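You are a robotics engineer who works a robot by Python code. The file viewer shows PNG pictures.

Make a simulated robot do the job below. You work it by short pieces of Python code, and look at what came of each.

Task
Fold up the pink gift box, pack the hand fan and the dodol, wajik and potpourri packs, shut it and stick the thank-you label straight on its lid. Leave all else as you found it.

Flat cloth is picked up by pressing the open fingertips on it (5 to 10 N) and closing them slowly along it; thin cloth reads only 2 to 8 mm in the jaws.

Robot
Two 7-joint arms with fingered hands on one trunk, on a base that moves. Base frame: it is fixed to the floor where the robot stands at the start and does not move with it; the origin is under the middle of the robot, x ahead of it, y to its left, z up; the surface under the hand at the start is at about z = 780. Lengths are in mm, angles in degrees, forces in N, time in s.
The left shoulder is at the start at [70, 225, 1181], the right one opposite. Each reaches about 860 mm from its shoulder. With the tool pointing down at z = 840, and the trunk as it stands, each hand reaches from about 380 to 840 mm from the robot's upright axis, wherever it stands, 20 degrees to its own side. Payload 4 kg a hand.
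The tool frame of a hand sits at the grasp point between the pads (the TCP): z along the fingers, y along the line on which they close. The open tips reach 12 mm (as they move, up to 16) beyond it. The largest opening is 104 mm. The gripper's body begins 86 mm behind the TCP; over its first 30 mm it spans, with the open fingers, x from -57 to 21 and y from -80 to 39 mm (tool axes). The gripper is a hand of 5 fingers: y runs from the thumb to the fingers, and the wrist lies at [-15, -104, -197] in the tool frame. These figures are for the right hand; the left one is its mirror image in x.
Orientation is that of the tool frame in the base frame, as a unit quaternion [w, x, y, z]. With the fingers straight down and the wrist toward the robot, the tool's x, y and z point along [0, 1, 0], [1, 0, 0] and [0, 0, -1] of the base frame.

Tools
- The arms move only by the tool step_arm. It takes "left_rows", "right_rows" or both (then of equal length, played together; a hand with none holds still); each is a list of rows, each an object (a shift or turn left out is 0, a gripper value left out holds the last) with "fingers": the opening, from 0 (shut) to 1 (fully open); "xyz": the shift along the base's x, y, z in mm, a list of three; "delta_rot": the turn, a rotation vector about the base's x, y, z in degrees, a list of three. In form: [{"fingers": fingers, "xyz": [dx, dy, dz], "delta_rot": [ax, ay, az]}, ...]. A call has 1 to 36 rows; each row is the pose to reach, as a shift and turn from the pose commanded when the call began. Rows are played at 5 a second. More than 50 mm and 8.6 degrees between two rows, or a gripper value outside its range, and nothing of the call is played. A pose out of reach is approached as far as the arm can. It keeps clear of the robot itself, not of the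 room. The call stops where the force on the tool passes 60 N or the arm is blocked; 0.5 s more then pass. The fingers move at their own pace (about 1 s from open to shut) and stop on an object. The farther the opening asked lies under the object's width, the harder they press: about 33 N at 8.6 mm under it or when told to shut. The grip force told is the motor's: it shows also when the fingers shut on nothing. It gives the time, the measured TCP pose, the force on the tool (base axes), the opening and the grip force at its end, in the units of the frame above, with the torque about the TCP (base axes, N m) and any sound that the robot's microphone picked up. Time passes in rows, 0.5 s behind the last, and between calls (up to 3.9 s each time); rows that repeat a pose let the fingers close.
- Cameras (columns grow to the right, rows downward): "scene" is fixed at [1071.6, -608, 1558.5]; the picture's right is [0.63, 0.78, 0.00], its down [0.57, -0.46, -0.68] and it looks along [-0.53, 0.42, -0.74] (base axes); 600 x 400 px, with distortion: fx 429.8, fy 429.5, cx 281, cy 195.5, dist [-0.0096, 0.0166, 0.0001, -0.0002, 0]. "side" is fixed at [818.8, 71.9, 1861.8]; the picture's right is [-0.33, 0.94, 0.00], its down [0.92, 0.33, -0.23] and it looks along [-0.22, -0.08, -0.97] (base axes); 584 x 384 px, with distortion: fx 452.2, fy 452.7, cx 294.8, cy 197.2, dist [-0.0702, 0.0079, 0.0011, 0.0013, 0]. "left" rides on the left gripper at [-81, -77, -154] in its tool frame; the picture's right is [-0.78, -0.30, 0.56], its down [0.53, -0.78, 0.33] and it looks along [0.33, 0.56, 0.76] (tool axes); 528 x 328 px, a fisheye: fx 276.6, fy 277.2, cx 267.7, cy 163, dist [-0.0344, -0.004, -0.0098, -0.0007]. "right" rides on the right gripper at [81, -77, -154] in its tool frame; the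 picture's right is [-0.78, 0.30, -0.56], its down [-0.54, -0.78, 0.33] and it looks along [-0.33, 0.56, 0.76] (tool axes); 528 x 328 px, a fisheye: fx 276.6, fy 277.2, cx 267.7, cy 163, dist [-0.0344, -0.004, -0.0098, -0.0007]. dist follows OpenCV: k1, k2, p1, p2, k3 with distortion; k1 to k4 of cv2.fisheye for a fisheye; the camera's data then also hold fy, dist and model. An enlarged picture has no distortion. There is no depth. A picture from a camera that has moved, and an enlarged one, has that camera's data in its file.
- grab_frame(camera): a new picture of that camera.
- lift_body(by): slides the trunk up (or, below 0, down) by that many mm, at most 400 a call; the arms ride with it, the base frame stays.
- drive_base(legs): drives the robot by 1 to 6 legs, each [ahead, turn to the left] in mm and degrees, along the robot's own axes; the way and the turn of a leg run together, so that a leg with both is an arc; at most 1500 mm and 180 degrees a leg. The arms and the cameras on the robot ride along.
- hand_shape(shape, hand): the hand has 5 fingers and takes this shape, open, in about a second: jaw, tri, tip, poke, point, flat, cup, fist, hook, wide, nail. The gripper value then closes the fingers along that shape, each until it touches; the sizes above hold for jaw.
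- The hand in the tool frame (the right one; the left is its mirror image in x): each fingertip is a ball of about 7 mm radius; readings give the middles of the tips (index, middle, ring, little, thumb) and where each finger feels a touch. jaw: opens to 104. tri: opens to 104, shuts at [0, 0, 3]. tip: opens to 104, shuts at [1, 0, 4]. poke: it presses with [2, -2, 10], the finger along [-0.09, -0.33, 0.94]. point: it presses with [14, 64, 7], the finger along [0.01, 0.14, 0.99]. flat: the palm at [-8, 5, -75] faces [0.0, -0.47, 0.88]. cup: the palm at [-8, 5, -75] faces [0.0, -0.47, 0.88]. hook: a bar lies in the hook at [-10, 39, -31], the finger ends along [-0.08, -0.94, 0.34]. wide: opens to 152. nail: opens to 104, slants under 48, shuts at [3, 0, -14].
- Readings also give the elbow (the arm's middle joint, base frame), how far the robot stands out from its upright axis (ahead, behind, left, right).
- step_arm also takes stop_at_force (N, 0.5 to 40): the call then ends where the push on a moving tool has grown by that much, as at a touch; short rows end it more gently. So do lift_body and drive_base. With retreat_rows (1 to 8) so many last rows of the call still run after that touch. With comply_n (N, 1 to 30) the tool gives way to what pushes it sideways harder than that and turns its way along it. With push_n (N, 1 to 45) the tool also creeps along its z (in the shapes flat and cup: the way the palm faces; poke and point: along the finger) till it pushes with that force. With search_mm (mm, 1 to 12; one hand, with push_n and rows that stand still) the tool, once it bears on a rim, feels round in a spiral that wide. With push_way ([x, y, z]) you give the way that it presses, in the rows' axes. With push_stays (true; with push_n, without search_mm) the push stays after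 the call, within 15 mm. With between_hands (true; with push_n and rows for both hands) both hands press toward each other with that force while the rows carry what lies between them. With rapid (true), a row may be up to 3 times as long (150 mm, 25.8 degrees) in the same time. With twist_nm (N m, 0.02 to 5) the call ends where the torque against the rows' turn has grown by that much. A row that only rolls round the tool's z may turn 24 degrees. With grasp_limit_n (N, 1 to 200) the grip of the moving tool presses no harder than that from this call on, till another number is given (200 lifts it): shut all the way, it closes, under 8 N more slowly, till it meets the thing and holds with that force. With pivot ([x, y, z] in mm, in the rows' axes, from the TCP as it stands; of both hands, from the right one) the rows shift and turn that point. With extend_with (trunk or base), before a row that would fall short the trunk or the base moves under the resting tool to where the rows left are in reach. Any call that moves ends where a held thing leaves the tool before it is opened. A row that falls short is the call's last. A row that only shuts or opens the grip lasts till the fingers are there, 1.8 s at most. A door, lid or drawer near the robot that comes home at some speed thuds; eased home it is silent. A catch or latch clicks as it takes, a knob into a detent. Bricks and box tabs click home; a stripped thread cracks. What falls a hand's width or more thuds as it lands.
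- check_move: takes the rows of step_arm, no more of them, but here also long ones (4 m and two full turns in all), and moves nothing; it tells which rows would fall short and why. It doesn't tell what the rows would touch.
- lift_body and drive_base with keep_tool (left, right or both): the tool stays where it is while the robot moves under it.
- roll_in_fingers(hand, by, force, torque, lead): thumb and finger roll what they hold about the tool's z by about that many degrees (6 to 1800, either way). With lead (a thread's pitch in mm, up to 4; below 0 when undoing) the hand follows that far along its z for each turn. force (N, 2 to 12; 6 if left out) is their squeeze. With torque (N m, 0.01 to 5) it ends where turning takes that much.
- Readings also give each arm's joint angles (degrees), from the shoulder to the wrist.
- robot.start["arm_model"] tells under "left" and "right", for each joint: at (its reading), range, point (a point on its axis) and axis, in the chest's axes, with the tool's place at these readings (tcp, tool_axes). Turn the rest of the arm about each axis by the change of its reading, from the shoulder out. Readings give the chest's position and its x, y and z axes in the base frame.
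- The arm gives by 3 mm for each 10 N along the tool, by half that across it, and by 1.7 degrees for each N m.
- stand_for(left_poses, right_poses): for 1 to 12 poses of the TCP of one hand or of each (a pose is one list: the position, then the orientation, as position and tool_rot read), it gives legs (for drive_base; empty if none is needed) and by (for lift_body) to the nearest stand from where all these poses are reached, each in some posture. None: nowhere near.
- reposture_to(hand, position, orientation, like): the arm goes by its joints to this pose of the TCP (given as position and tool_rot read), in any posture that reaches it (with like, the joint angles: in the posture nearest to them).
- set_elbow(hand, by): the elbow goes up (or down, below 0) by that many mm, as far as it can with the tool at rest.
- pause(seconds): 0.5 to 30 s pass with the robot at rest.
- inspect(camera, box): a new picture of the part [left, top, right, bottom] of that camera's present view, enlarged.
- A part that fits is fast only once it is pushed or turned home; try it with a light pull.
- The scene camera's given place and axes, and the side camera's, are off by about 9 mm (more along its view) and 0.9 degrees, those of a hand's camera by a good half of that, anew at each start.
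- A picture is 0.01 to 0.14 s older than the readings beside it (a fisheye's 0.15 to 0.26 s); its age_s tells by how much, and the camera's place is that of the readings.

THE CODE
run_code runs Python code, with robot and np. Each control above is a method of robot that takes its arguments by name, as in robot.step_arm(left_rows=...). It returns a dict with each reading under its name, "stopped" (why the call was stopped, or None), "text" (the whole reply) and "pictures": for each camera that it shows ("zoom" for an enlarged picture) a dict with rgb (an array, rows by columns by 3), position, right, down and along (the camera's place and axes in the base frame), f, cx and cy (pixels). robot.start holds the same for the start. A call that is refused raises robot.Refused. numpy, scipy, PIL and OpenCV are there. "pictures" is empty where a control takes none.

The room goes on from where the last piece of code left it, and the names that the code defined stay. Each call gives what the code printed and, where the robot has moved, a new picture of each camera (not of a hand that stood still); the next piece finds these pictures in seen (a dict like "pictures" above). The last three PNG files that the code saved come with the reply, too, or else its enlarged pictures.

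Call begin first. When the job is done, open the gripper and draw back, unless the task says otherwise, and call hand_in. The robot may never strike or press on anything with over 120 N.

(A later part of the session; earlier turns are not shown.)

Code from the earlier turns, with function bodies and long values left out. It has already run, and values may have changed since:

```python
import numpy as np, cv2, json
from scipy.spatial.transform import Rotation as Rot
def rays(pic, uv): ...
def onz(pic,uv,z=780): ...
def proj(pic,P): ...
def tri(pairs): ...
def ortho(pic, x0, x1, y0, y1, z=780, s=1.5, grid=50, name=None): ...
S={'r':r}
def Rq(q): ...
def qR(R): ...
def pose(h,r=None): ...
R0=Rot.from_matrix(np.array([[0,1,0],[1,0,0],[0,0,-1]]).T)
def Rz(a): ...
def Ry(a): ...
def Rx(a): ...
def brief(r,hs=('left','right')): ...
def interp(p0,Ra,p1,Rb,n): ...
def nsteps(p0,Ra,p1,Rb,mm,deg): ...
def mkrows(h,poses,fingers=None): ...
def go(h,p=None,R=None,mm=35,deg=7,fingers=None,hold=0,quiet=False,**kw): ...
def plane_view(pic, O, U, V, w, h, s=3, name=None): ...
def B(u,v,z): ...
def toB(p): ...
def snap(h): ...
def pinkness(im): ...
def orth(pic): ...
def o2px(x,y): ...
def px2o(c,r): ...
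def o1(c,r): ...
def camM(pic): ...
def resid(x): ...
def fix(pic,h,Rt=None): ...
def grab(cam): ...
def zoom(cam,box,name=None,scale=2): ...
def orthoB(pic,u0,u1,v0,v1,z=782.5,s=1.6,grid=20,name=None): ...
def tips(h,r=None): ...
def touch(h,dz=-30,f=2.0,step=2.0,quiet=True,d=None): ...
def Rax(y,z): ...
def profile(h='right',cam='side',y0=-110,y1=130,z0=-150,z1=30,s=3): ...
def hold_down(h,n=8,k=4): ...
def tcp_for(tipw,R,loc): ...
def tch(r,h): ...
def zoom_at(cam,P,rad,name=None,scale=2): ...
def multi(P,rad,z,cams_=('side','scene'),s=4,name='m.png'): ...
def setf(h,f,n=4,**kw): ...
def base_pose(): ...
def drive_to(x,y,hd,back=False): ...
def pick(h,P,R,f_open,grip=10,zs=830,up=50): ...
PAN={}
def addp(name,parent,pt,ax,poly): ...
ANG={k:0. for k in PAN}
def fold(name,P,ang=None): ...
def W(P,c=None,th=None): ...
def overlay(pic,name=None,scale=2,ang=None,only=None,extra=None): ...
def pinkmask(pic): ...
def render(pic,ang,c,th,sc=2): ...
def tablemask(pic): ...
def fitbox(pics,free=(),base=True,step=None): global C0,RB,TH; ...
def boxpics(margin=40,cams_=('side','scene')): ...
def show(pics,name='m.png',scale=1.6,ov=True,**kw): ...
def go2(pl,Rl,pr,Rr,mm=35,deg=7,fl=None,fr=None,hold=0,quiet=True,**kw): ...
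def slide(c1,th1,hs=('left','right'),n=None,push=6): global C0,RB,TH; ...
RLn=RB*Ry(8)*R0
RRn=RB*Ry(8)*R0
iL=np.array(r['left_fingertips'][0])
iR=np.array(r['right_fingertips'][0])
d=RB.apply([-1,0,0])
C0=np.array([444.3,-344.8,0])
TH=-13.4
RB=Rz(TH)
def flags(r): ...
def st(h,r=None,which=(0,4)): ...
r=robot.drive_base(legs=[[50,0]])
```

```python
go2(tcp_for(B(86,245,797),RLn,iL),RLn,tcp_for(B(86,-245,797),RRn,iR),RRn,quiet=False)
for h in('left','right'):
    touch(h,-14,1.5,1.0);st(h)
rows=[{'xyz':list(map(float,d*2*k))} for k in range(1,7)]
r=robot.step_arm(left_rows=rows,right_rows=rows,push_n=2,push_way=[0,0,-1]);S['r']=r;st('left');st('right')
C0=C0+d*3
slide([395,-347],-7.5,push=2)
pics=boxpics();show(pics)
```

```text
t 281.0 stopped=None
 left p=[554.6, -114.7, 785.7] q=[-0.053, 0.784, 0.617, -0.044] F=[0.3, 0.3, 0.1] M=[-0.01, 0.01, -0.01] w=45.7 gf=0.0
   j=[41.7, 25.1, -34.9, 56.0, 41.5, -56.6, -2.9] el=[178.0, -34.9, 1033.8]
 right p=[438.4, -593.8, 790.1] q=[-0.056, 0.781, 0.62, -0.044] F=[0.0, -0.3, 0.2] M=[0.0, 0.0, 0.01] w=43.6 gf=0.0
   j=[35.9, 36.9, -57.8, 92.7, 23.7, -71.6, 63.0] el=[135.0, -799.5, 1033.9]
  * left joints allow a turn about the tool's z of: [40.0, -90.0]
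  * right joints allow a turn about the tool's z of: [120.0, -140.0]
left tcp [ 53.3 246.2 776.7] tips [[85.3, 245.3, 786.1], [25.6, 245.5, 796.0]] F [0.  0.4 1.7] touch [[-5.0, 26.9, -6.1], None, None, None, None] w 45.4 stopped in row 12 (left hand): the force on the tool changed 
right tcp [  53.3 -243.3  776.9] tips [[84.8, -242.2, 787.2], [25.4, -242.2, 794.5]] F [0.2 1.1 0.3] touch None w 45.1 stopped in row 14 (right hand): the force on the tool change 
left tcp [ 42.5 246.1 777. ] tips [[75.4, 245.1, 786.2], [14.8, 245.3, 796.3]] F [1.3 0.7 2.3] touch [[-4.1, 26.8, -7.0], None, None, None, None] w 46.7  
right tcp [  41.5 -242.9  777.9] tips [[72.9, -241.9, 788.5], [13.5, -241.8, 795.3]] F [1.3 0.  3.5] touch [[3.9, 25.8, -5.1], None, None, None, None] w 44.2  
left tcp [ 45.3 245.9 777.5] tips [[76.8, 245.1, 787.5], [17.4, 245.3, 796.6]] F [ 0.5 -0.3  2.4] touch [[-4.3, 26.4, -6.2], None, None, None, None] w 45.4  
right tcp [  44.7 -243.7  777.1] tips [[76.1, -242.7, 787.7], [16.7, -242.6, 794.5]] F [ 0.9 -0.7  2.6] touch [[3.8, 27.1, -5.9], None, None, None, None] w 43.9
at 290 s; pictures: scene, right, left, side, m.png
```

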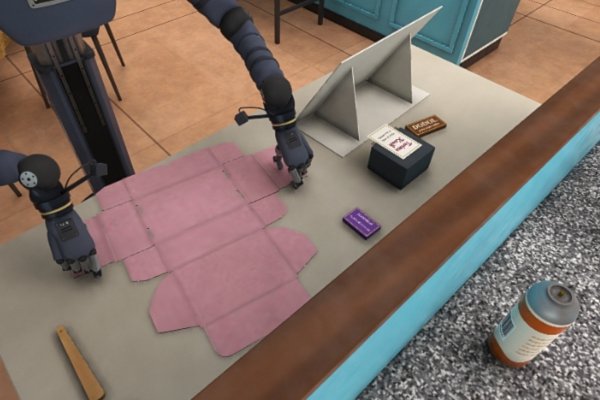

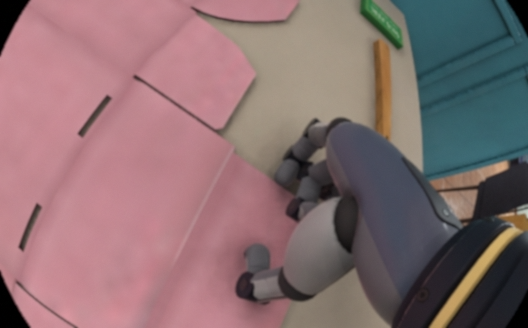

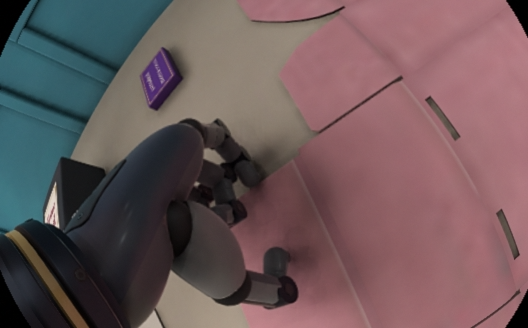

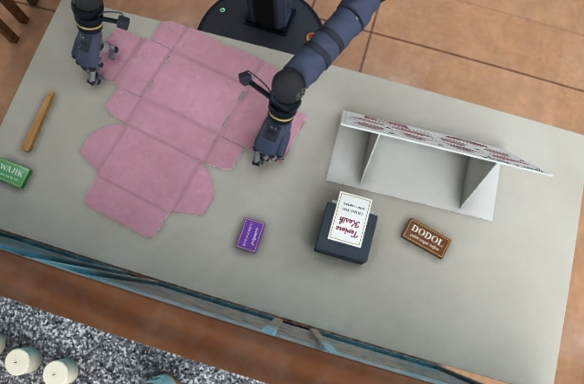

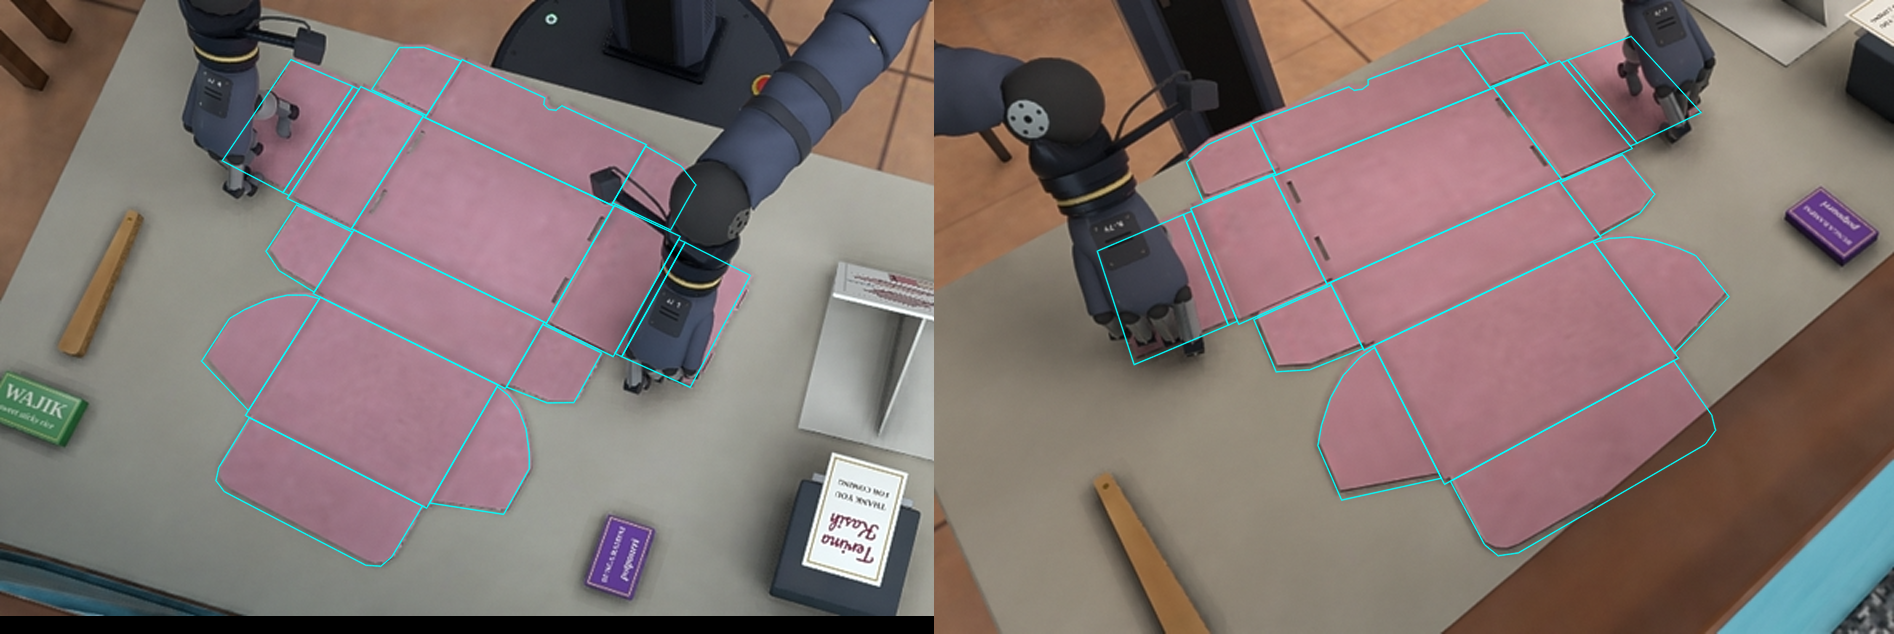

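```python
slide([320,-350],-1,push=2)
slide([255,-352],3,push=2)
pics=boxpics();fitbox(pics);show(pics)
brief(S['r'])
```

```text
left tcp [ 45.5 246.1 776.9] tips [[77.1, 245.4, 786.8], [17.7, 245.4, 796.1]] F [-0.1  1.   0.6] touch [[-4.7, 25.7, -6.3], None, None, None, None] w 45.8  
right tcp [  44.2 -243.1  776.1] tips [[75.7, -242.0, 786.4], [16.4, -242.0, 793.7]] F [ 0.6 -1.2  1.5] touch [[4.8, 26.5, -7.0], None, None, None, None] w 44.6  
left tcp [ 45.  246.6 776.3] tips [[76.6, 246.0, 786.1], [17.2, 245.7, 795.5]] F [0.7 0.1 3. ] touch [[-4.1, 26.9, -7.3], None, None, None, None] w 45.8  
right tcp [  43.9 -244.7  777.1] tips [[75.3, -243.8, 787.4], [16.0, -243.6, 794.8]] F [-0.4 -0.1  1.2] touch [[3.8, 26.0, -6.1], None, None, None, None] w 43.9  
C0 [ 249.8 -350. ] TH 2.6 {}
t 294.5 stopped=None
 left p=[287.0, -103.4, 776.3] q=[-0.046, 0.687, 0.724, -0.05] F=[0.7, 0.1, 3.0] M=[-0.01, -0.04, 0.04] w=45.8 gf=0.1
   j=[-9.1, 46.4, -21.4, 117.7, 18.6, -64.5, 41.9] el=[-49.6, 72.1, 1016.4]
 right p=[311.6, -594.1, 777.1] q=[-0.05, 0.686, 0.724, -0.051] F=[-0.4, -0.1, 1.2] M=[0.01, -0.07, 0.0] w=43.9 gf=0.0
   j=[22.5, 50.9, -60.5, 114.9, 18.9, -65.2, 60.7] el=[55.5, -859.0, 1045.2]
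  * left_touch: [[-4.1, 26.9, -7.3], -, -, -, -]
  * right_touch: [[3.8, 26.0, -6.1], -, -, -, -]
  * left joints allow a turn about the tool's z of: [220.0, -100.0]
  * right joints allow a turn about the tool's z of: [70.0, -220.0]
at 294 s; pictures: scene, right, left, side, m.png
```

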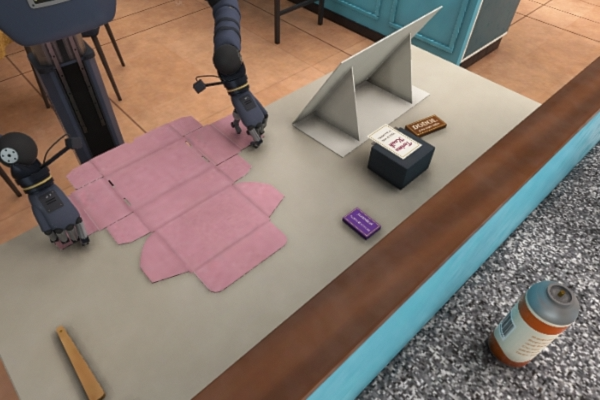

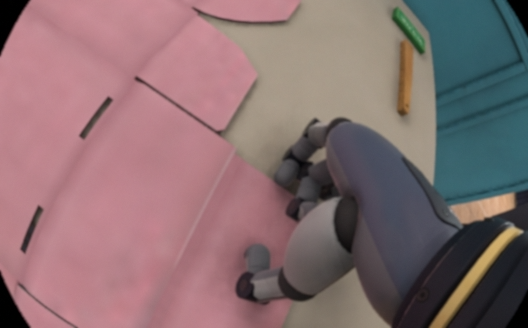

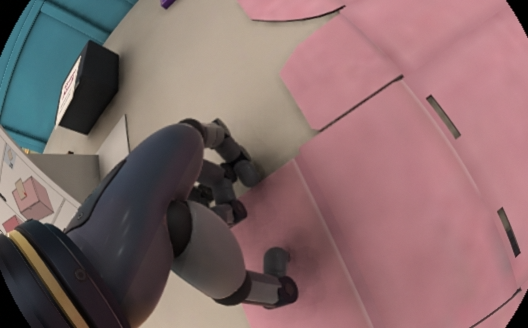

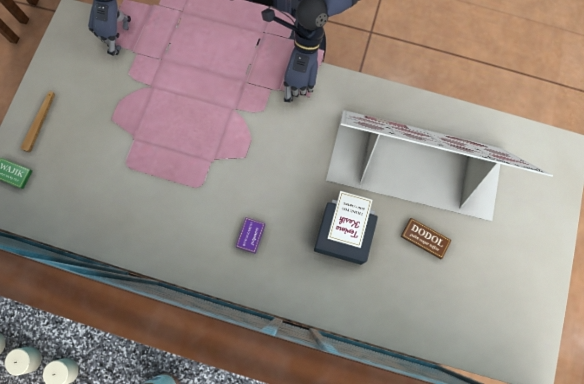

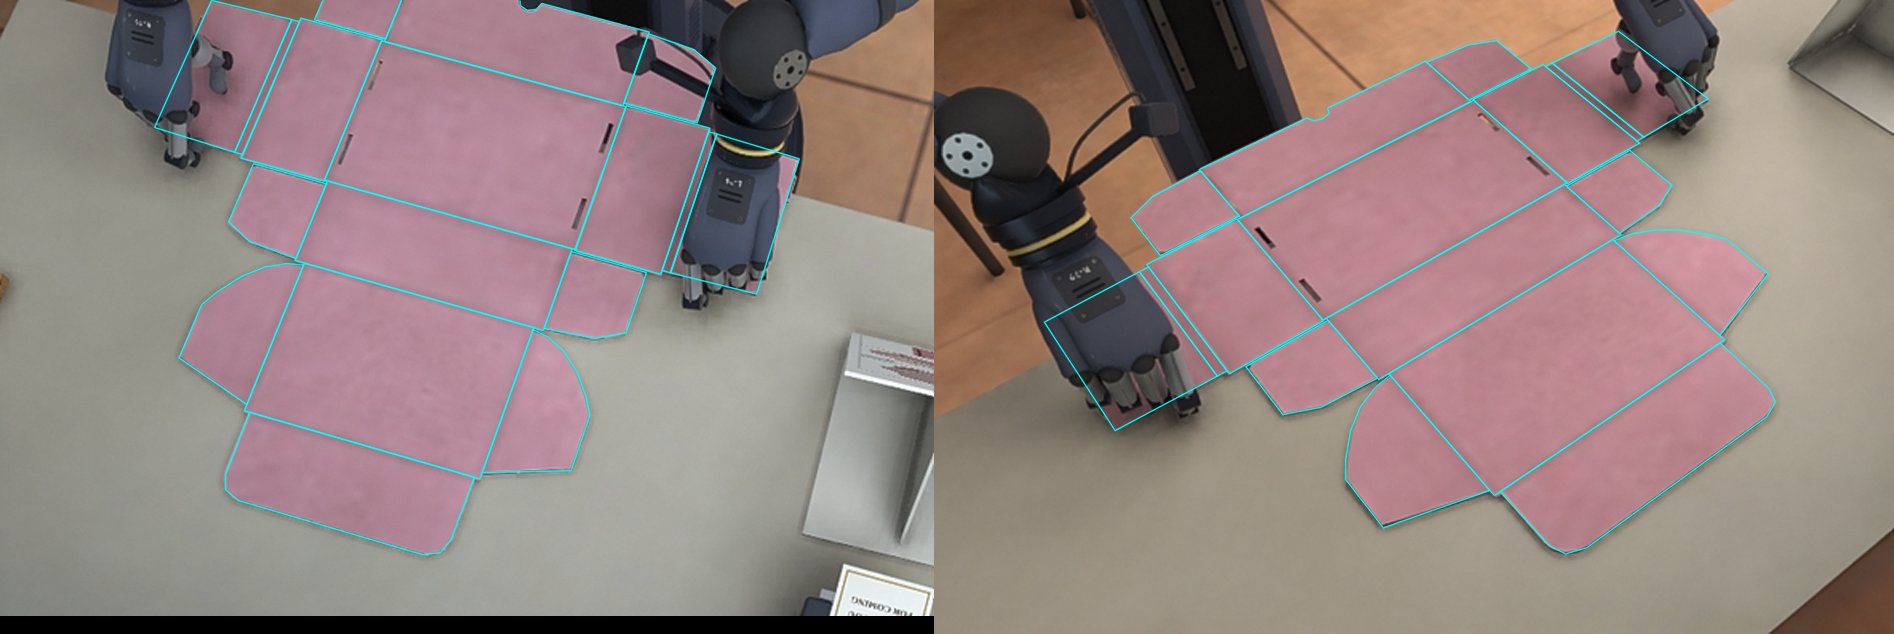

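```python
go2(pose('left')[0]+[60,-40,130],pose('left')[1],pose('right')[0]+[60,0,130],pose('right')[1])
r=robot.drive_base(legs=[[-240,0]]);S['r']=r;print(base_pose())
S['r']=robot.hand_shape(shape='jaw',hand='left')
RLh=RB*Rz(-80)*R0
print(robot.check_move(left_rows=mkrows('left',[(B(25,105,850),RLh),(B(25,105,792),RLh)]))['text'])
Rt=RB*Ry(-30)*R0
th=np.array(S['r']['right_fingertips'][4])
print(robot.check_move(right_rows=mkrows('right',[(tcp_for(B(-185,-30,850),Rt,th),Rt),(tcp_for(B(-185,-30,770),Rt,th),Rt),(tcp_for(B(-40,-30,840),RB*R0,th),RB*R0)]))['text'])
```

```text
(array([-340.7, -387.6]), np.float64(-0.22918189575410042))
every row is in reach
left fingertips at the last pose, as now bent (base frame): [[276.0, -303.0, 790.0], [291.0, -292.0, 789.0], [308.0, -293.0, 791.0], [321.0, -281.0, 807.0], [256.0, -189.0, 790.0]]
every row is in reach
right fingertips at the last pose, as now bent (base frame): [[271.0, -379.0, 840.0], [238.0, -390.0, 873.0], [235.0, -407.0, 881.0], [235.0, -418.0, 887.0], [211.0, -382.0, 840.0]]
at 299 s; pictures: scene, right, left, side
```

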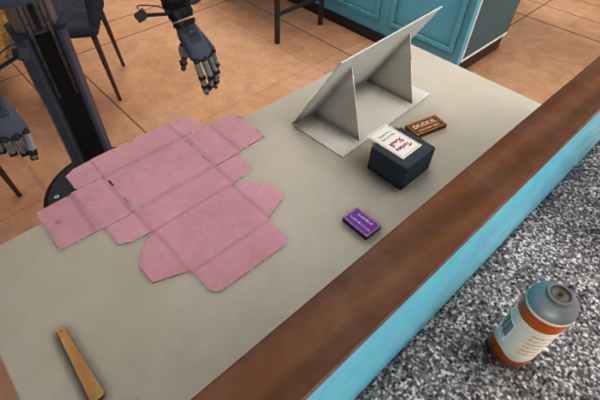

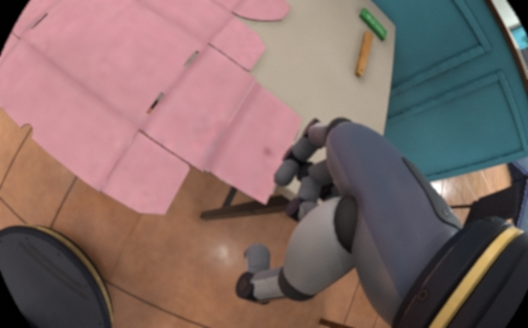

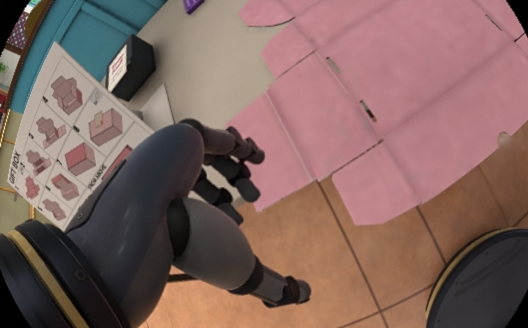

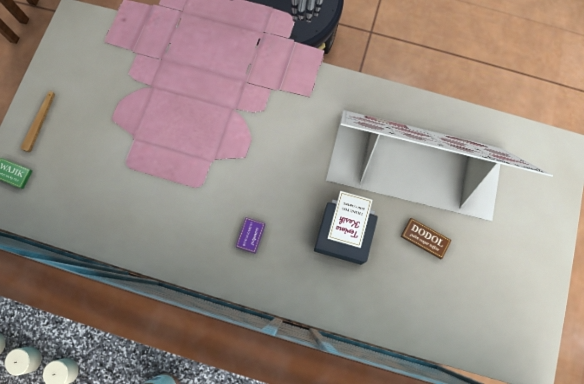

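```python
pics=boxpics();fitbox(pics)
go('left',B(25,105,860),RLh,quiet=True,fingers=1.0)
go('left',B(25,105,800),RLh,quiet=True,mm=15)
touch('left',-12,3,1.0);r=hold_down('left',9,6);st('left')
go('right',tcp_for(B(-185,-30,850),Rt,th),Rt,quiet=True)
go('right',tcp_for(B(-180,-30,771),Rt,th),Rt,quiet=True,mm=15,stop_at_force=3);st('right')
go('right',tcp_for(B(-150,-30,771),Rt,th),Rt,quiet=True,mm=5,stop_at_force=2);st('right')
zoom('right',[150,100,350,328],'z1.png',1.5)
```

```text
C0 [ 249.8 -350. ] TH 2.6 {}
left tcp [ 23.7 104.9 793.3] tips [[28.1, 46.2, 791.1], [13.9, 163.0, 789.7]] F [-2.1  1.7  8.6] touch [None, [9.1, 60.8, 10.9], None, None, [0.3, -59.1, 8.8]] w 96.0  
right tcp [-145.9  -31.3  774.5] tips [[-127.7, -30.5, 802.2], [-178.8, -30.3, 771.0]] F [-0.2 -0.4 -0.2] touch None w 43.9  
right tcp [-118.1  -31.3  774.1] tips [[-99.8, -30.3, 801.7], [-150.9, -30.2, 770.7]] F [0.4 0.3 0.6] touch None w 43.9
at 317 s; pictures: scene, right, left, side, z1.png
```

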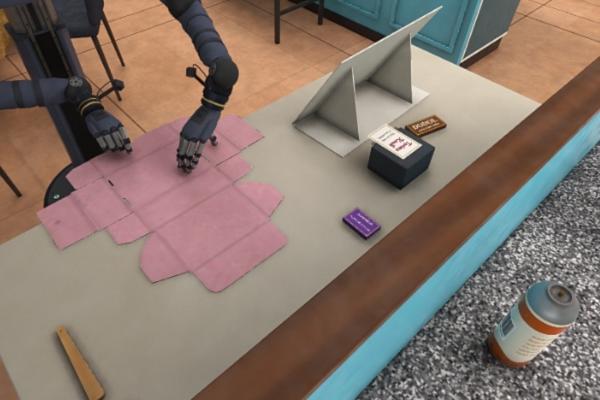

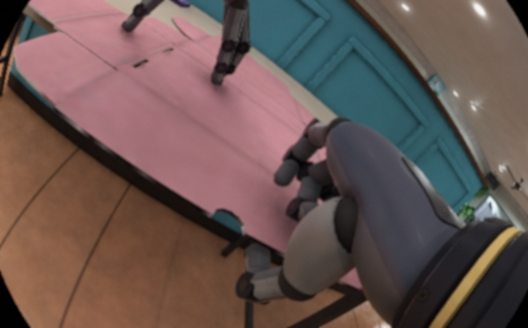

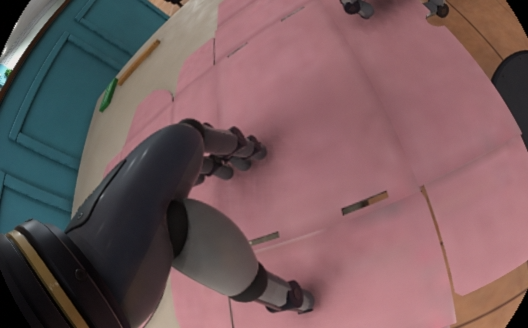

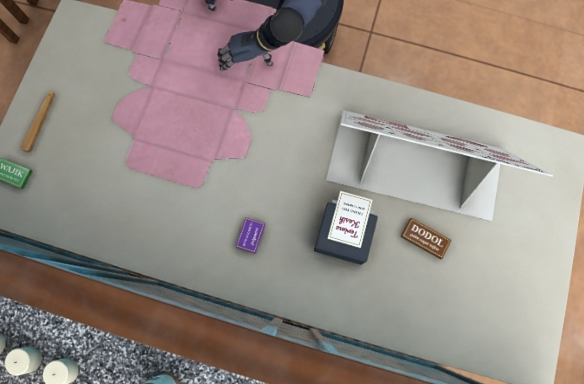

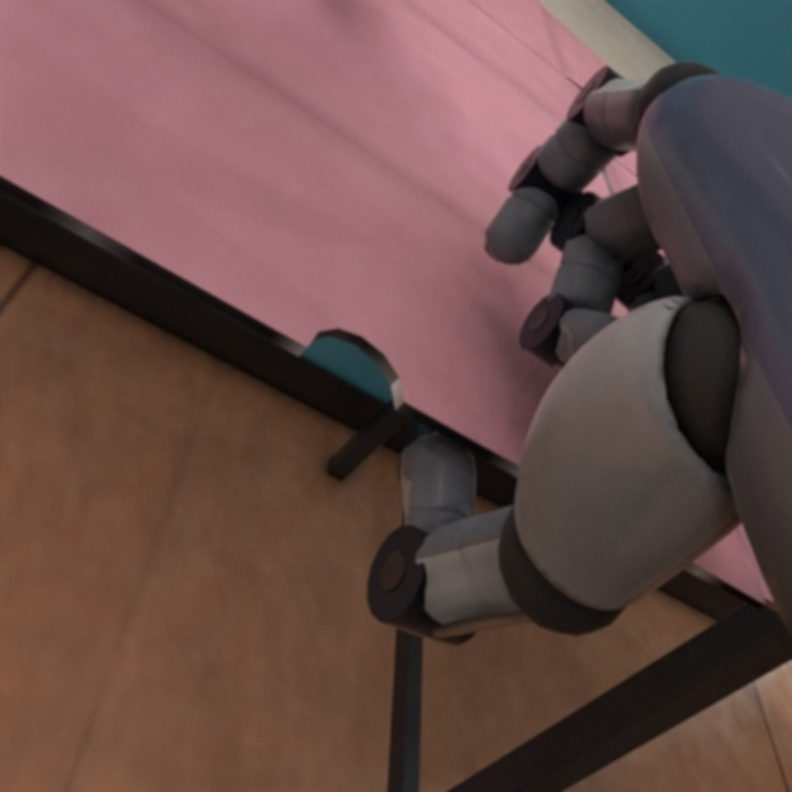

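```python
def meanF(h,sec=1.0):
    r=robot.pause(seconds=sec);S['r']=r
    k=h+'_mean force'
    return np.round(RB.inv().apply(r.get(k,r[h+'_wrist_force'])),2)
def path(h,poses,fingers=None,**kw):
    # splits into calls of 36 rows, checks step sizes
    r=None
    for i in range(0,len(poses),36):
        r=robot.step_arm(**{h+'_rows':mkrows(h,poses[i:i+36],fingers)},**kw);S['r']=r
        if r['stopped'] or any('reach' in f for f in flags(r)): print('!!',r['stopped'],flags(r));break
    return r
def Fpose(phi,rho=71,v=-30,off=8):
    a=np.radians(phi);tilt=-30*max(0,1-phi/70)
    R=RB*Ry(tilt)*R0
    return tcp_for(B(-77-rho*np.cos(a)-off*np.sin(a),v,782+rho*np.sin(a)-off*np.cos(a)),R,th),R
np.set_printoptions(precision=2)
print('zero',meanF('right',2))
last=0
for phi in(10,20,35,50):
    path('right',[Fpose(a) for a in np.linspace(last,phi,5)]);last=phi
    print(phi,meanF('right',2));st('right')
ANG['F']=50
pics=[grab('right'),grab('left'),zoom_at('scene',B(0,0,800),260)];show(pics,scale=1.2)
```

```text
zero [-0.03 -0.11  0.07]
10 [ 0.39 -0.64 -1.96]
right tcp [-115.2  -31.9  786.2] tips [[-94.8, -31.0, 812.3], [-149.6, -30.9, 786.6]] F [ 0.5 -0.7 -2.5] touch [None, None, None, None, [1.1, -27.5, -19.9]] w 45.2  
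20 [-0.25 -0.74 -2.4 ]
right tcp [-115.3  -30.7  797.5] tips [[-93.0, -29.7, 822.1], [-149.5, -29.9, 800.3]] F [-0.6 -1.1 -1.4] touch [None, None, None, None, [0.9, -26.2, -19.6]] w 45.1  
35 [-2.64 -1.1  -2.91]
right tcp [-105.7  -33.   810.9] tips [[-80.8, -32.3, 832.8], [-139.4, -32.4, 817.6]] F [-2.8 -1.5 -3.1] touch [None, None, None, None, [0.9, -26.9, -20.3]] w 45.2  
50 [-3.16 -1.39 -2.8 ]
right tcp [-96.7 -31.3 821.8] tips [[-69.5, -30.3, 840.7], [-129.3, -30.4, 831.6]] F [-2.2 -1.4 -2.8] touch [None, None, None, None, [1.0, -27.0, -18.4]] w 45.5
at 335 s; pictures: scene, right, left, side, m.png
```

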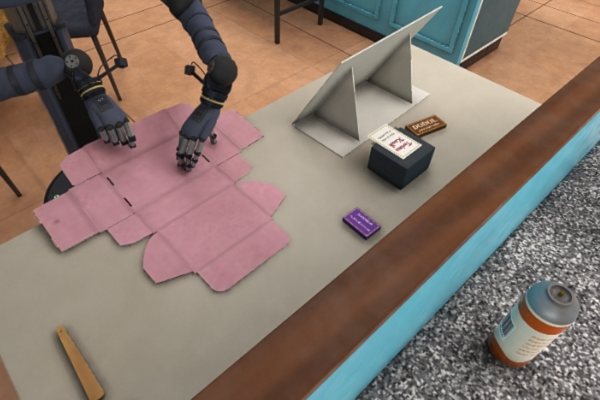

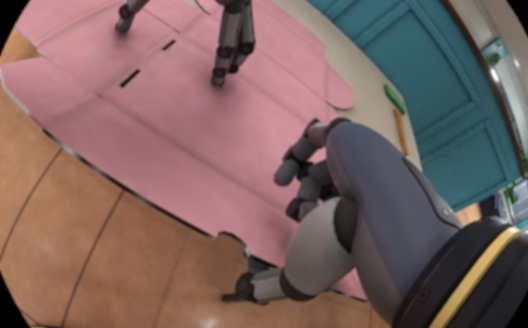

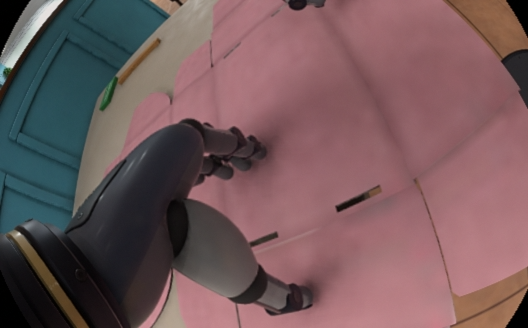

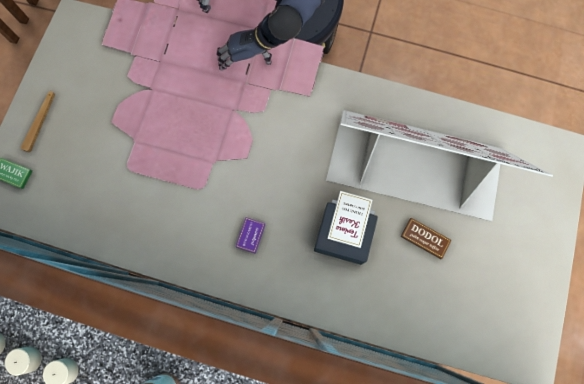

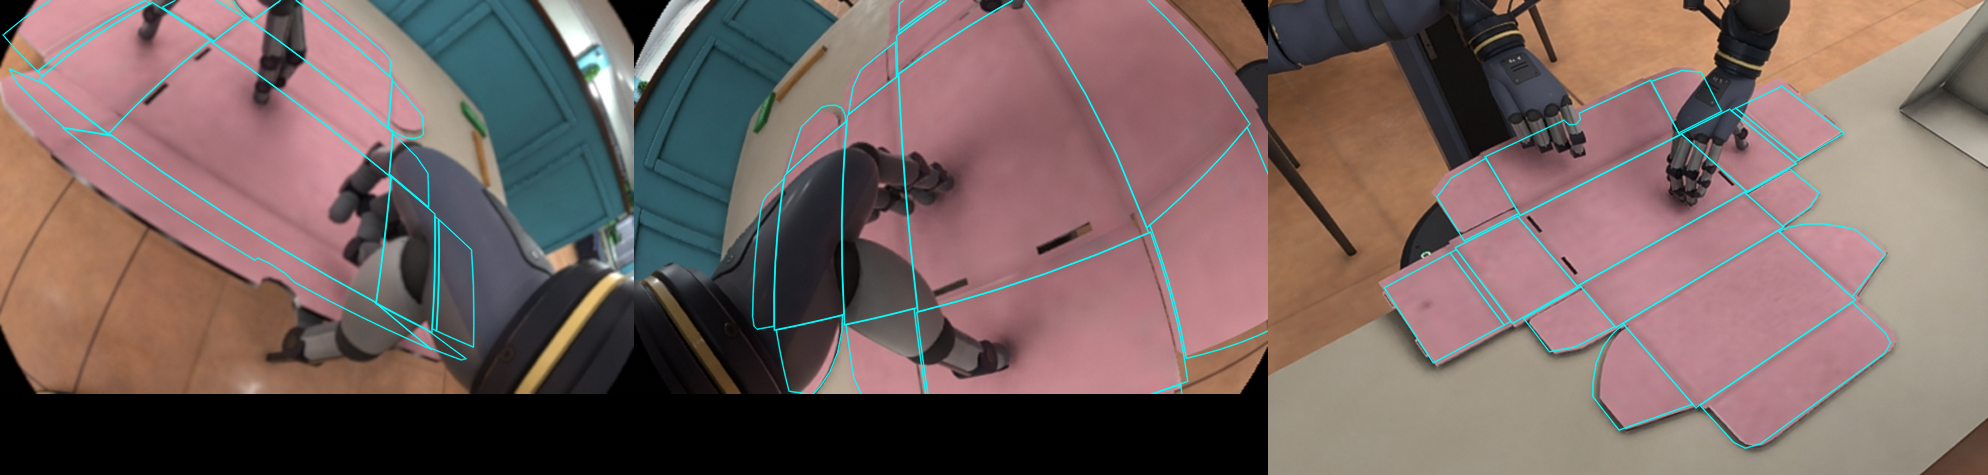

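```python
st('left')
r=robot.step_arm(left_rows=[{}]*10,push_n=22,push_way=[0,0,-1]);S['r']=r;st('left',which=(0,1,2,4));print(meanF('right',2),meanF('left',1))
pics=[grab('right'),grab('left'),zoom_at('scene',B(0,0,800),260)];show(pics,scale=1.2)
```

```text
left tcp [ 24.9 103.  798.9] tips [[29.4, 44.2, 795.9], [14.3, 158.6, 798.1]] F [3.  0.1 9.4] touch [None, [6.5, 61.8, 11.3], None, None, [-4.0, -62.9, 8.0]] w 91.6  
left tcp [ 24.8 103.1 792.6] tips [[29.3, 44.3, 790.8], [45.8, 47.4, 789.2], [63.1, 50.1, 793.9], [13.7, 159.2, 790.6]] F [-0.9  3.7 20.7] touch [None, [7.6, 61.0, 10.6], None, None, [-4.6, -62.8, 7.5]] w 91.7  
[-1.04 -0.27 -3.15] [-3.45  3.49 22.28]
at 342 s; pictures: scene, left, side, m.png
```

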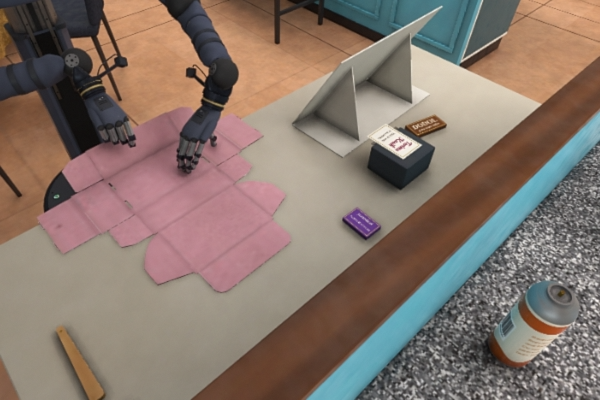

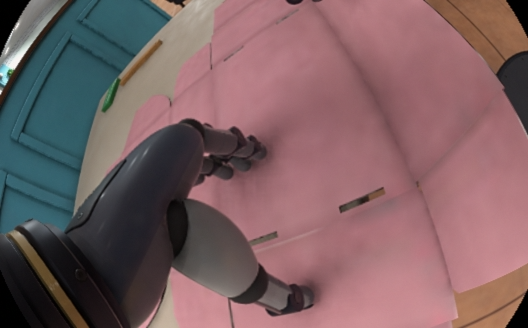

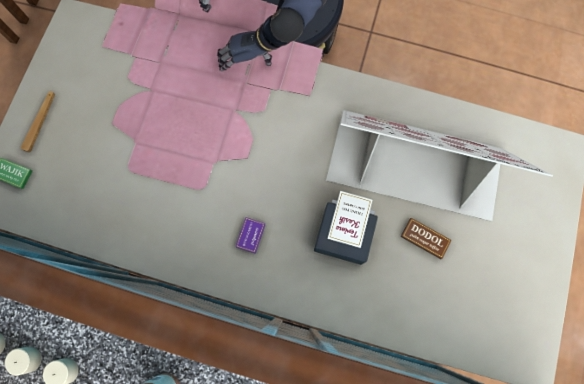

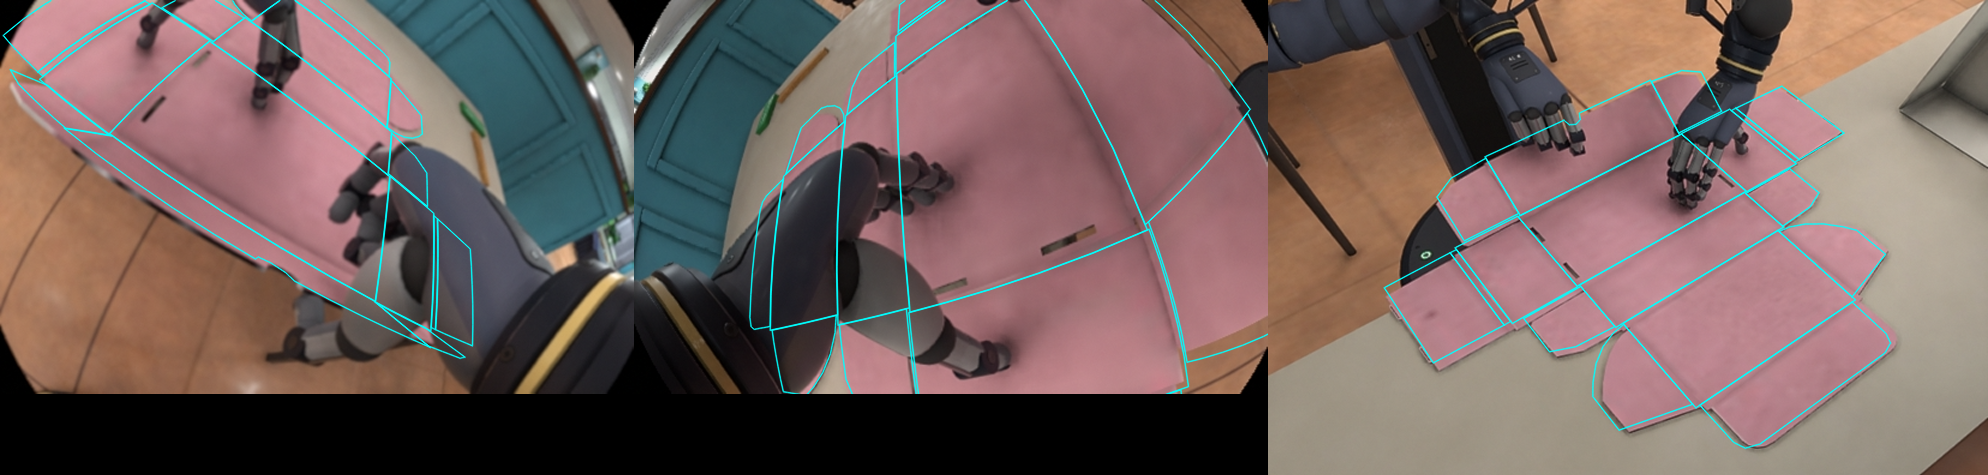

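```python
pics=boxpics();fitbox(pics,free=('F',))
for phi in (40,30,20,10):
    path('right',[Fpose(a) for a in np.linspace(phi+10,phi,3)])
    print(phi,meanF('right',1.5),tch(S['r'],'right'))
pics=boxpics();fitbox(pics,free=('F',));show(pics)
```

```text
C0 [ 255.76 -352.24] TH 4.3 {'F': 45.9}
40 [-2.05  0.26 -0.87] [None, None, None, None, [1.3, -26.4, -18.2]]
30 [ 0.15 -0.12  0.07] None
20 [-0.01  0.19 -0.01] None
10 [0.07 0.29 0.45] [None, [-10.1, -3.7, -26.6], None, None, None]
C0 [ 259.24 -353.48] TH 5.1 {'F': 26.4}
at 358 s; pictures: scene, right, left, side, m.png
```

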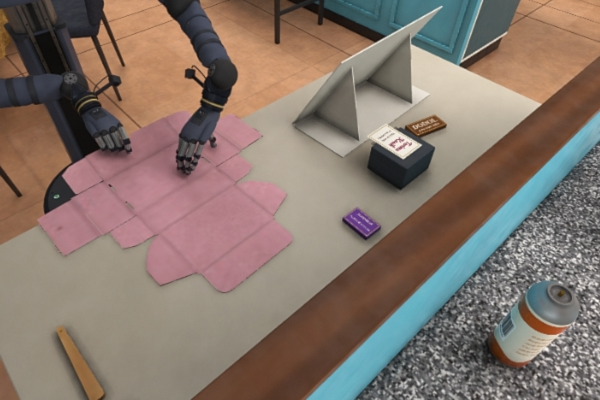

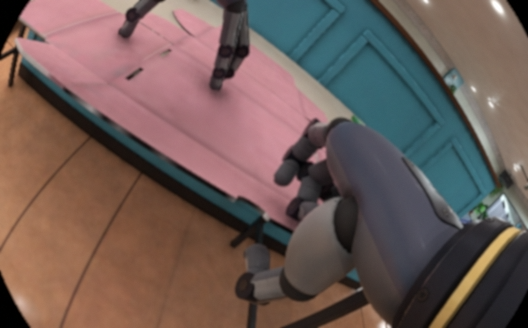

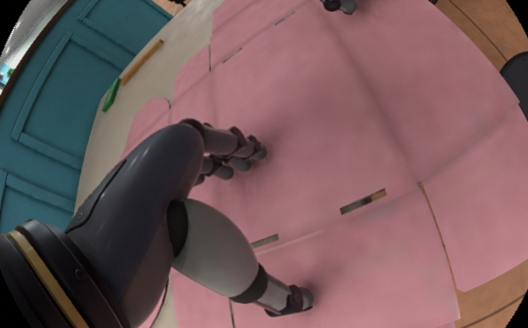

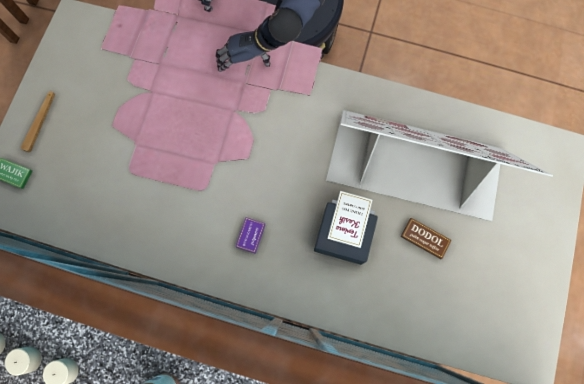

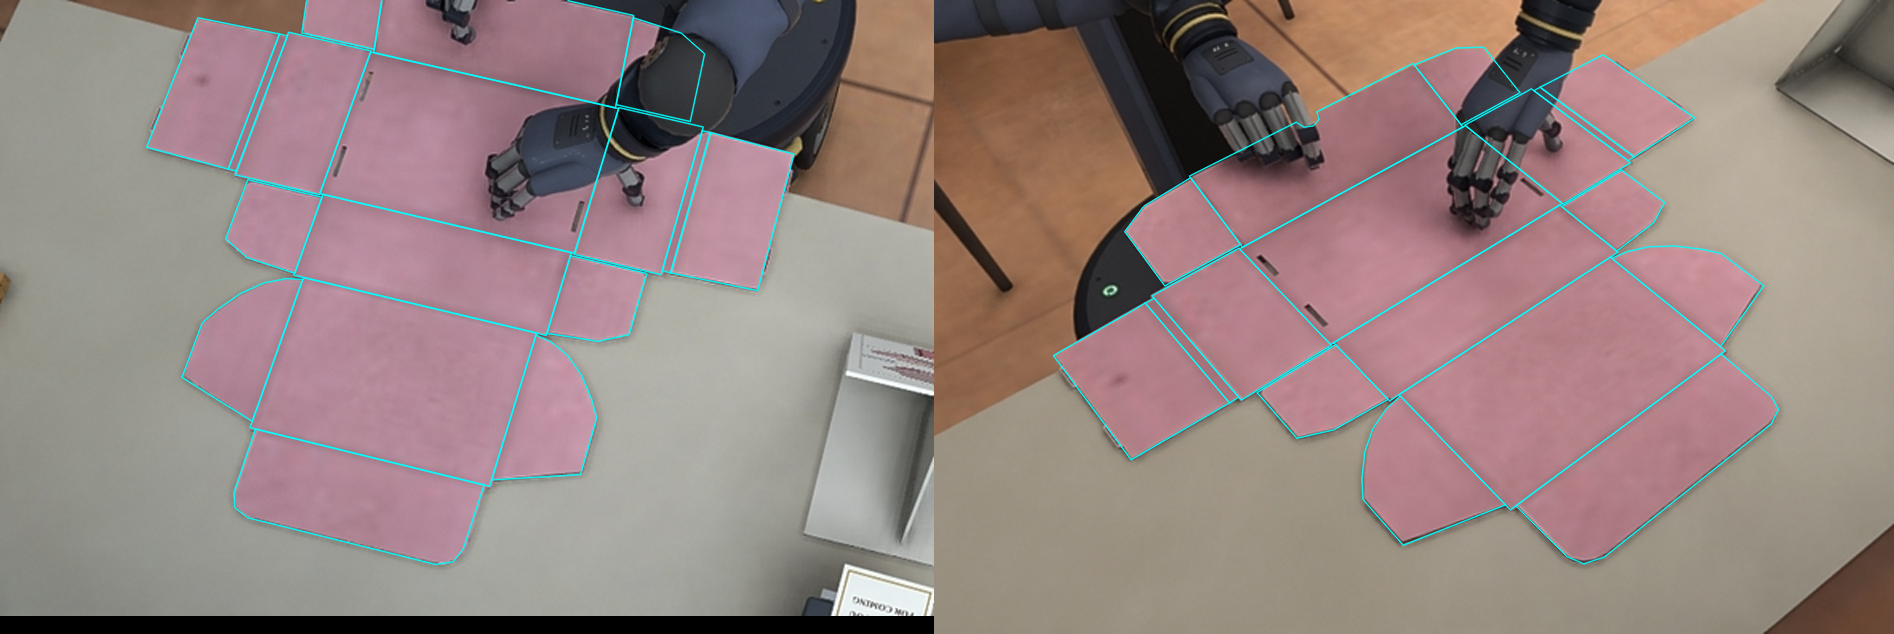

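```python
def chain(pts,rs,lab):
    out=[]
    for i in range(len(pts)-1):
        a,b=np.array(pts[i],float),np.array(pts[i+1],float);n=max(1,int(np.linalg.norm(b-a)/7))
        for t in np.arange(n)/n: out.append((a+(b-a)*t,rs[i]+(rs[i+1]-rs[i])*t,lab+str(i)))
    out.append((np.array(pts[-1],float),rs[-1],lab+'T'));return out
def handmodel(shape,f=1.0,h='right'):
    L=lambda a,b,t:np.array(a,float)+(np.array(b,float)-np.array(a,float))*t
    mcp=[(12,29,-82),(-8,32,-80),(-27,29,-82),(-44,22,-86)]
    curl=[[(-9,32,-30),(-9,2,-31),(-9,-4,-47)],[(-26,29,-36),(-25,0,-38),(-25,-7,-55)],[(-41,18,-48),(-38,-3,-46),(-37,-8,-62)]]
    if shape in('jaw','tri'):
        J={1:[[(6,-39,-51),(3,-52,-18),(0,-58,2)],[(9,44,-38),(7,52,-13),(6,58,3)],[(-10,63,-42),(-11,65,-13),(-11,59,4)],[(-28,58,-42),(-28,62,-16),(-28,60,0)],[(-44,45,-55),(-43,53,-35),(-43,57,-19)]],
           .3:[[(6,-39,-51),(3,-34,-17),(0,-23,3)],[(9,38,-36),(7,31,-11),(6,22,4)],[(-10,48,-33),(-11,37,-7),(-11,23,4)],[(-28,44,-36),(-28,35,-12),(-28,23,0)],[(-44,32,-48),(-43,30,-28),(-42,25,-12)]],
           0:[[(6,-30,-50),(3,-19,-18),(0,-8,3)],[(9,22,-36),(7,13,-11),(6,7,4)],[(-10,37,-31),(-11,22,-6),(-11,7,4)],[(-28,33,-35),(-28,21,-11),(-27,8,0)],[(-44,22,-48),(-43,17,-28),(-42,10,-12)]]}
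        F=L(J[0],J[.3],f/.3) if f<.3 else L(J[.3],J[1],(f-.3)/.7)
    elif shape=='nail':
        t=f/0.44;F=[L([(6,-43,-52),(3,-30,-23),(2,-6,-14)],[(6,-46,-55),(3,-53,-22),(1,-30,-15)],t),L([(8,36,-35),(5,19,-16),(4,5,-14)],[(7,55,-43),(3,43,-20),(1,30,-14)],t)]+curl
    elif shape=='tip':
        t=f;F=[L([(6,-30,-50),(3,-19,-18),(0,-7,3)],[(6,-39,-51),(3,-52,-18),(0,-58,2)],t),L([(8,22,-36),(4,13,-11),(1,7,4)],[(8,44,-38),(4,52,-13),(0,58,3)],t)]+curl
    elif shape=='poke': F=[[(10,-39,-52),(12,-15,-26),(12,1,-39)],[(6,18,-35),(3,11,-11),(1,5,5)],[(-9,36,-31),(-9,7,-30),(-9,-3,-42)]]+curl[1:]
    elif shape=='point': F=[[(15,-15,-59),(18,14,-36),(19,33,-27)],[(13,46,-39),(14,57,-15),(15,64,1)]]+[[(-9,26,-31),(-9,-4,-35),(-9,-9,-52)]]+curl[1:]
    elif shape=='flat': F=[[(30,4,-74),(38,36,-58),(43,56,-48)],[(12,62,-50),(12,79,-30),(12,91,-18)],[(-10,70,-50),(-10,90,-28),(-10,101,-14)],[(-30,64,-52),(-32,82,-32),(-33,93,-19)],[(-48,46,-60),(-52,58,-42),(-56,65,-27)]]
    elif shape=='hook': F=[[(32,2,-76),(42,32,-56),(48,50,-44)],[(10,58,-46),(9,50,-22),(8,34,-15)],[(-10,66,-44),(-10,56,-16),(-10,39,-8)],[(-28,60,-46),(-29,51,-20),(-29,35,-13)],[(-46,42,-56),(-47,38,-36),(-47,24,-29)]]
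    sp=chain([(10,-30,-101)]+list(F[0]),[14,12,8.5,7.3],'th')
    sp+=[(L((10,-30,-101),F[0][0],.5),16,'th0')]
    for m,fg,n in zip(mcp,F[1:],('ix','mi','ri','li')): sp+=chain([m]+list(fg),[9,8,7.5,7.2],n)
    for x in(8,-8,-25,-41): sp+=chain([(-15+(x+15)*.6,-55,-122),(x,-15,-105),(x,20,-88)],[18,16,12],'palm')
    sp+=chain([(-15,-66,-135),(-15,-85,-170),(-15,-104,-197)],[31,34,42],'wrist')
    sp+=chain([(10,-75,-150),(70,-80,-160),(84,-82,-162)],[8,9,21],'cam')
    P=np.array([s[0] for s in sp]);Rr=np.array([s[1] for s in sp]);lab=[s[2] for s in sp]
    if h=='left': P=P*[-1,1,1]
    return P,Rr,lab
def poly_dist(Q,poly3):
    o=poly3[0];n=np.sum([np.cross(poly3[i]-o,poly3[i+1]-o) for i in range(1,len(poly3)-1)],0);n/=np.linalg.norm(n)
    e1=poly3[1]-o;e1/=np.linalg.norm(e1);e2=np.cross(n,e1)
    q=np.stack([(Q-o)@e1,(Q-o)@e2],1);h=(Q-o)@n;p=np.stack([(poly3-o)@e1,(poly3-o)@e2],1)
    a=p;b=np.roll(p,-1,0);ab=b-a;t=np.clip(((q[:,None]-a)*ab).sum(2)/np.maximum((ab*ab).sum(1),1e-9),0,1)
    d=np.linalg.norm(q[:,None]-(a+t[...,None]*ab),axis=2).min(1)
    cr=((a[:,1]>q[:,None,1])!=(b[:,1]>q[:,None,1]))&(q[:,None,0]<a[:,0]+(q[:,None,1]-a[:,1])*ab[:,0]/np.where(ab[:,1]==0,1e-9,ab[:,1]))
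    d=np.where(cr.sum(1)%2==1,0,d);return np.hypot(d,h)
def edge_x(y): return 217-0.0535*(y+390)
CARD=np.array([[311,36,783],[464,44,1039],[424,463,1039],[272,448,783.]])
def clear(h,p,R,shape,f=1.0,ang=None,Wf=None,skip=(),top=4,thr=25,other=None):
    P,Rr,lab=handmodel(shape,f,h);Q=np.array(p)+R.apply(P);res={}
    Wf=Wf or W
    objs={k:poly_dist(Q,Wf(fold(k,pp_['poly'],ang)))-Rr-1 for k,pp_ in PAN.items()}
    objs['table']=np.hypot(np.maximum(edge_x(Q[:,1])-Q[:,0],0),np.maximum(Q[:,2]-780.5,0))-Rr
    objs['card']=poly_dist(Q,CARD)-Rr
    if other is not None:
        P2,R2,l2=handmodel(other[3],other[4],other[0]);Q2=np.array(other[1])+other[2].apply(P2)
        objs['other']=(np.linalg.norm(Q[:,None]-Q2,axis=2)-R2).min(1)-Rr
    ok=np.array([not any(l.startswith(s) for s in skip) for l in lab]);out=[]
    for k,d in objs.items():
        d=np.where(ok,d,1e3);i=d.argmin()
        if d[i]<thr: out.append((int(round(d[i])),k,lab[i]))
    return sorted(out)[:top]
def Wrot(al):
    Q=Rot.from_rotvec([0,np.radians(al),0])
    return lambda P:W(Q.apply(P-[77,0,0])+[77,0,0])
def Fpose2(al,fa,rho=72,v=-30,off=8):
    a=np.radians(fa);loc=np.array([[-77-rho*np.cos(a)-off*np.sin(a),v,rho*np.sin(a)-off*np.cos(a)]])
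    tilt=-30*max(0,1-(fa+al)/70);R=RB*Ry(tilt)*R0
    return tcp_for(Wrot(al)(loc)[0],R,th),R
RLh=RB*Rz(-80)*R0;pLh=B(110,45,792)
for al in(0,15,30,45):
    a=dict(ANG);a['K']=al;a['F']=33
    p,R=Fpose2(al,33)
    print(al,clear('left',pLh,RLh,'jaw',1,a,Wrot(al),skip=('thT','th2','ixT','ix2','mi2','miT','riT','ri2'),thr=40,other=('right',p,R,'nail',.44)),clear('right',p,R,'nail',.44,a,Wrot(al),skip=('thT',)))
print(robot.check_move(left_rows=mkrows('left',[(pLh+[0,0,50],RLh),(pLh,RLh)]),right_rows=mkrows('right',[Fpose2(20,33),Fpose2(45,33)]))['text'])
```

```text
0 [(20, 'K', 'liT'), (20, 'lid', 'liT'), (23, 'table', 'liT'), (30, 'base', 'th1')] [(2, 'F', 'th2')]
15 [(20, 'K', 'liT'), (20, 'lid', 'liT'), (23, 'table', 'liT'), (30, 'base', 'th1')] [(4, 'F', 'th2')]
30 [(20, 'K', 'liT'), (20, 'lid', 'liT'), (23, 'table', 'liT'), (30, 'base', 'th1')] [(5, 'F', 'th2')]
45 [(20, 'K', 'liT'), (20, 'lid', 'liT'), (23, 'table', 'liT'), (29, 'base', 'th1')] [(6, 'F', 'th2')]
left hand would fall short: row 1, 2 (row 1: the arm is stretched; short by 27.0 mm and 1.0 degrees; the last pose is in reach with the trunk moved by -150.0 mm; with extend_with the robot looks for a place from which the rows are in reach)
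left fingertips at the last pose, as now bent (base frame): [[370.0, -353.0, 773.0], [387.0, -349.0, 772.0], [403.0, -344.0, 776.0], [418.0, -339.0, 794.0], [347.0, -239.0, 778.0]]
right fingertips at the last pose, as now bent (base frame): [[268.0, -381.0, 962.0], [235.0, -394.0, 995.0], [233.0, -410.0, 1003.0], [233.0, -421.0, 1009.0], [207.0, -386.0, 963.0]]
at 360 s; pictures: scene, side
```

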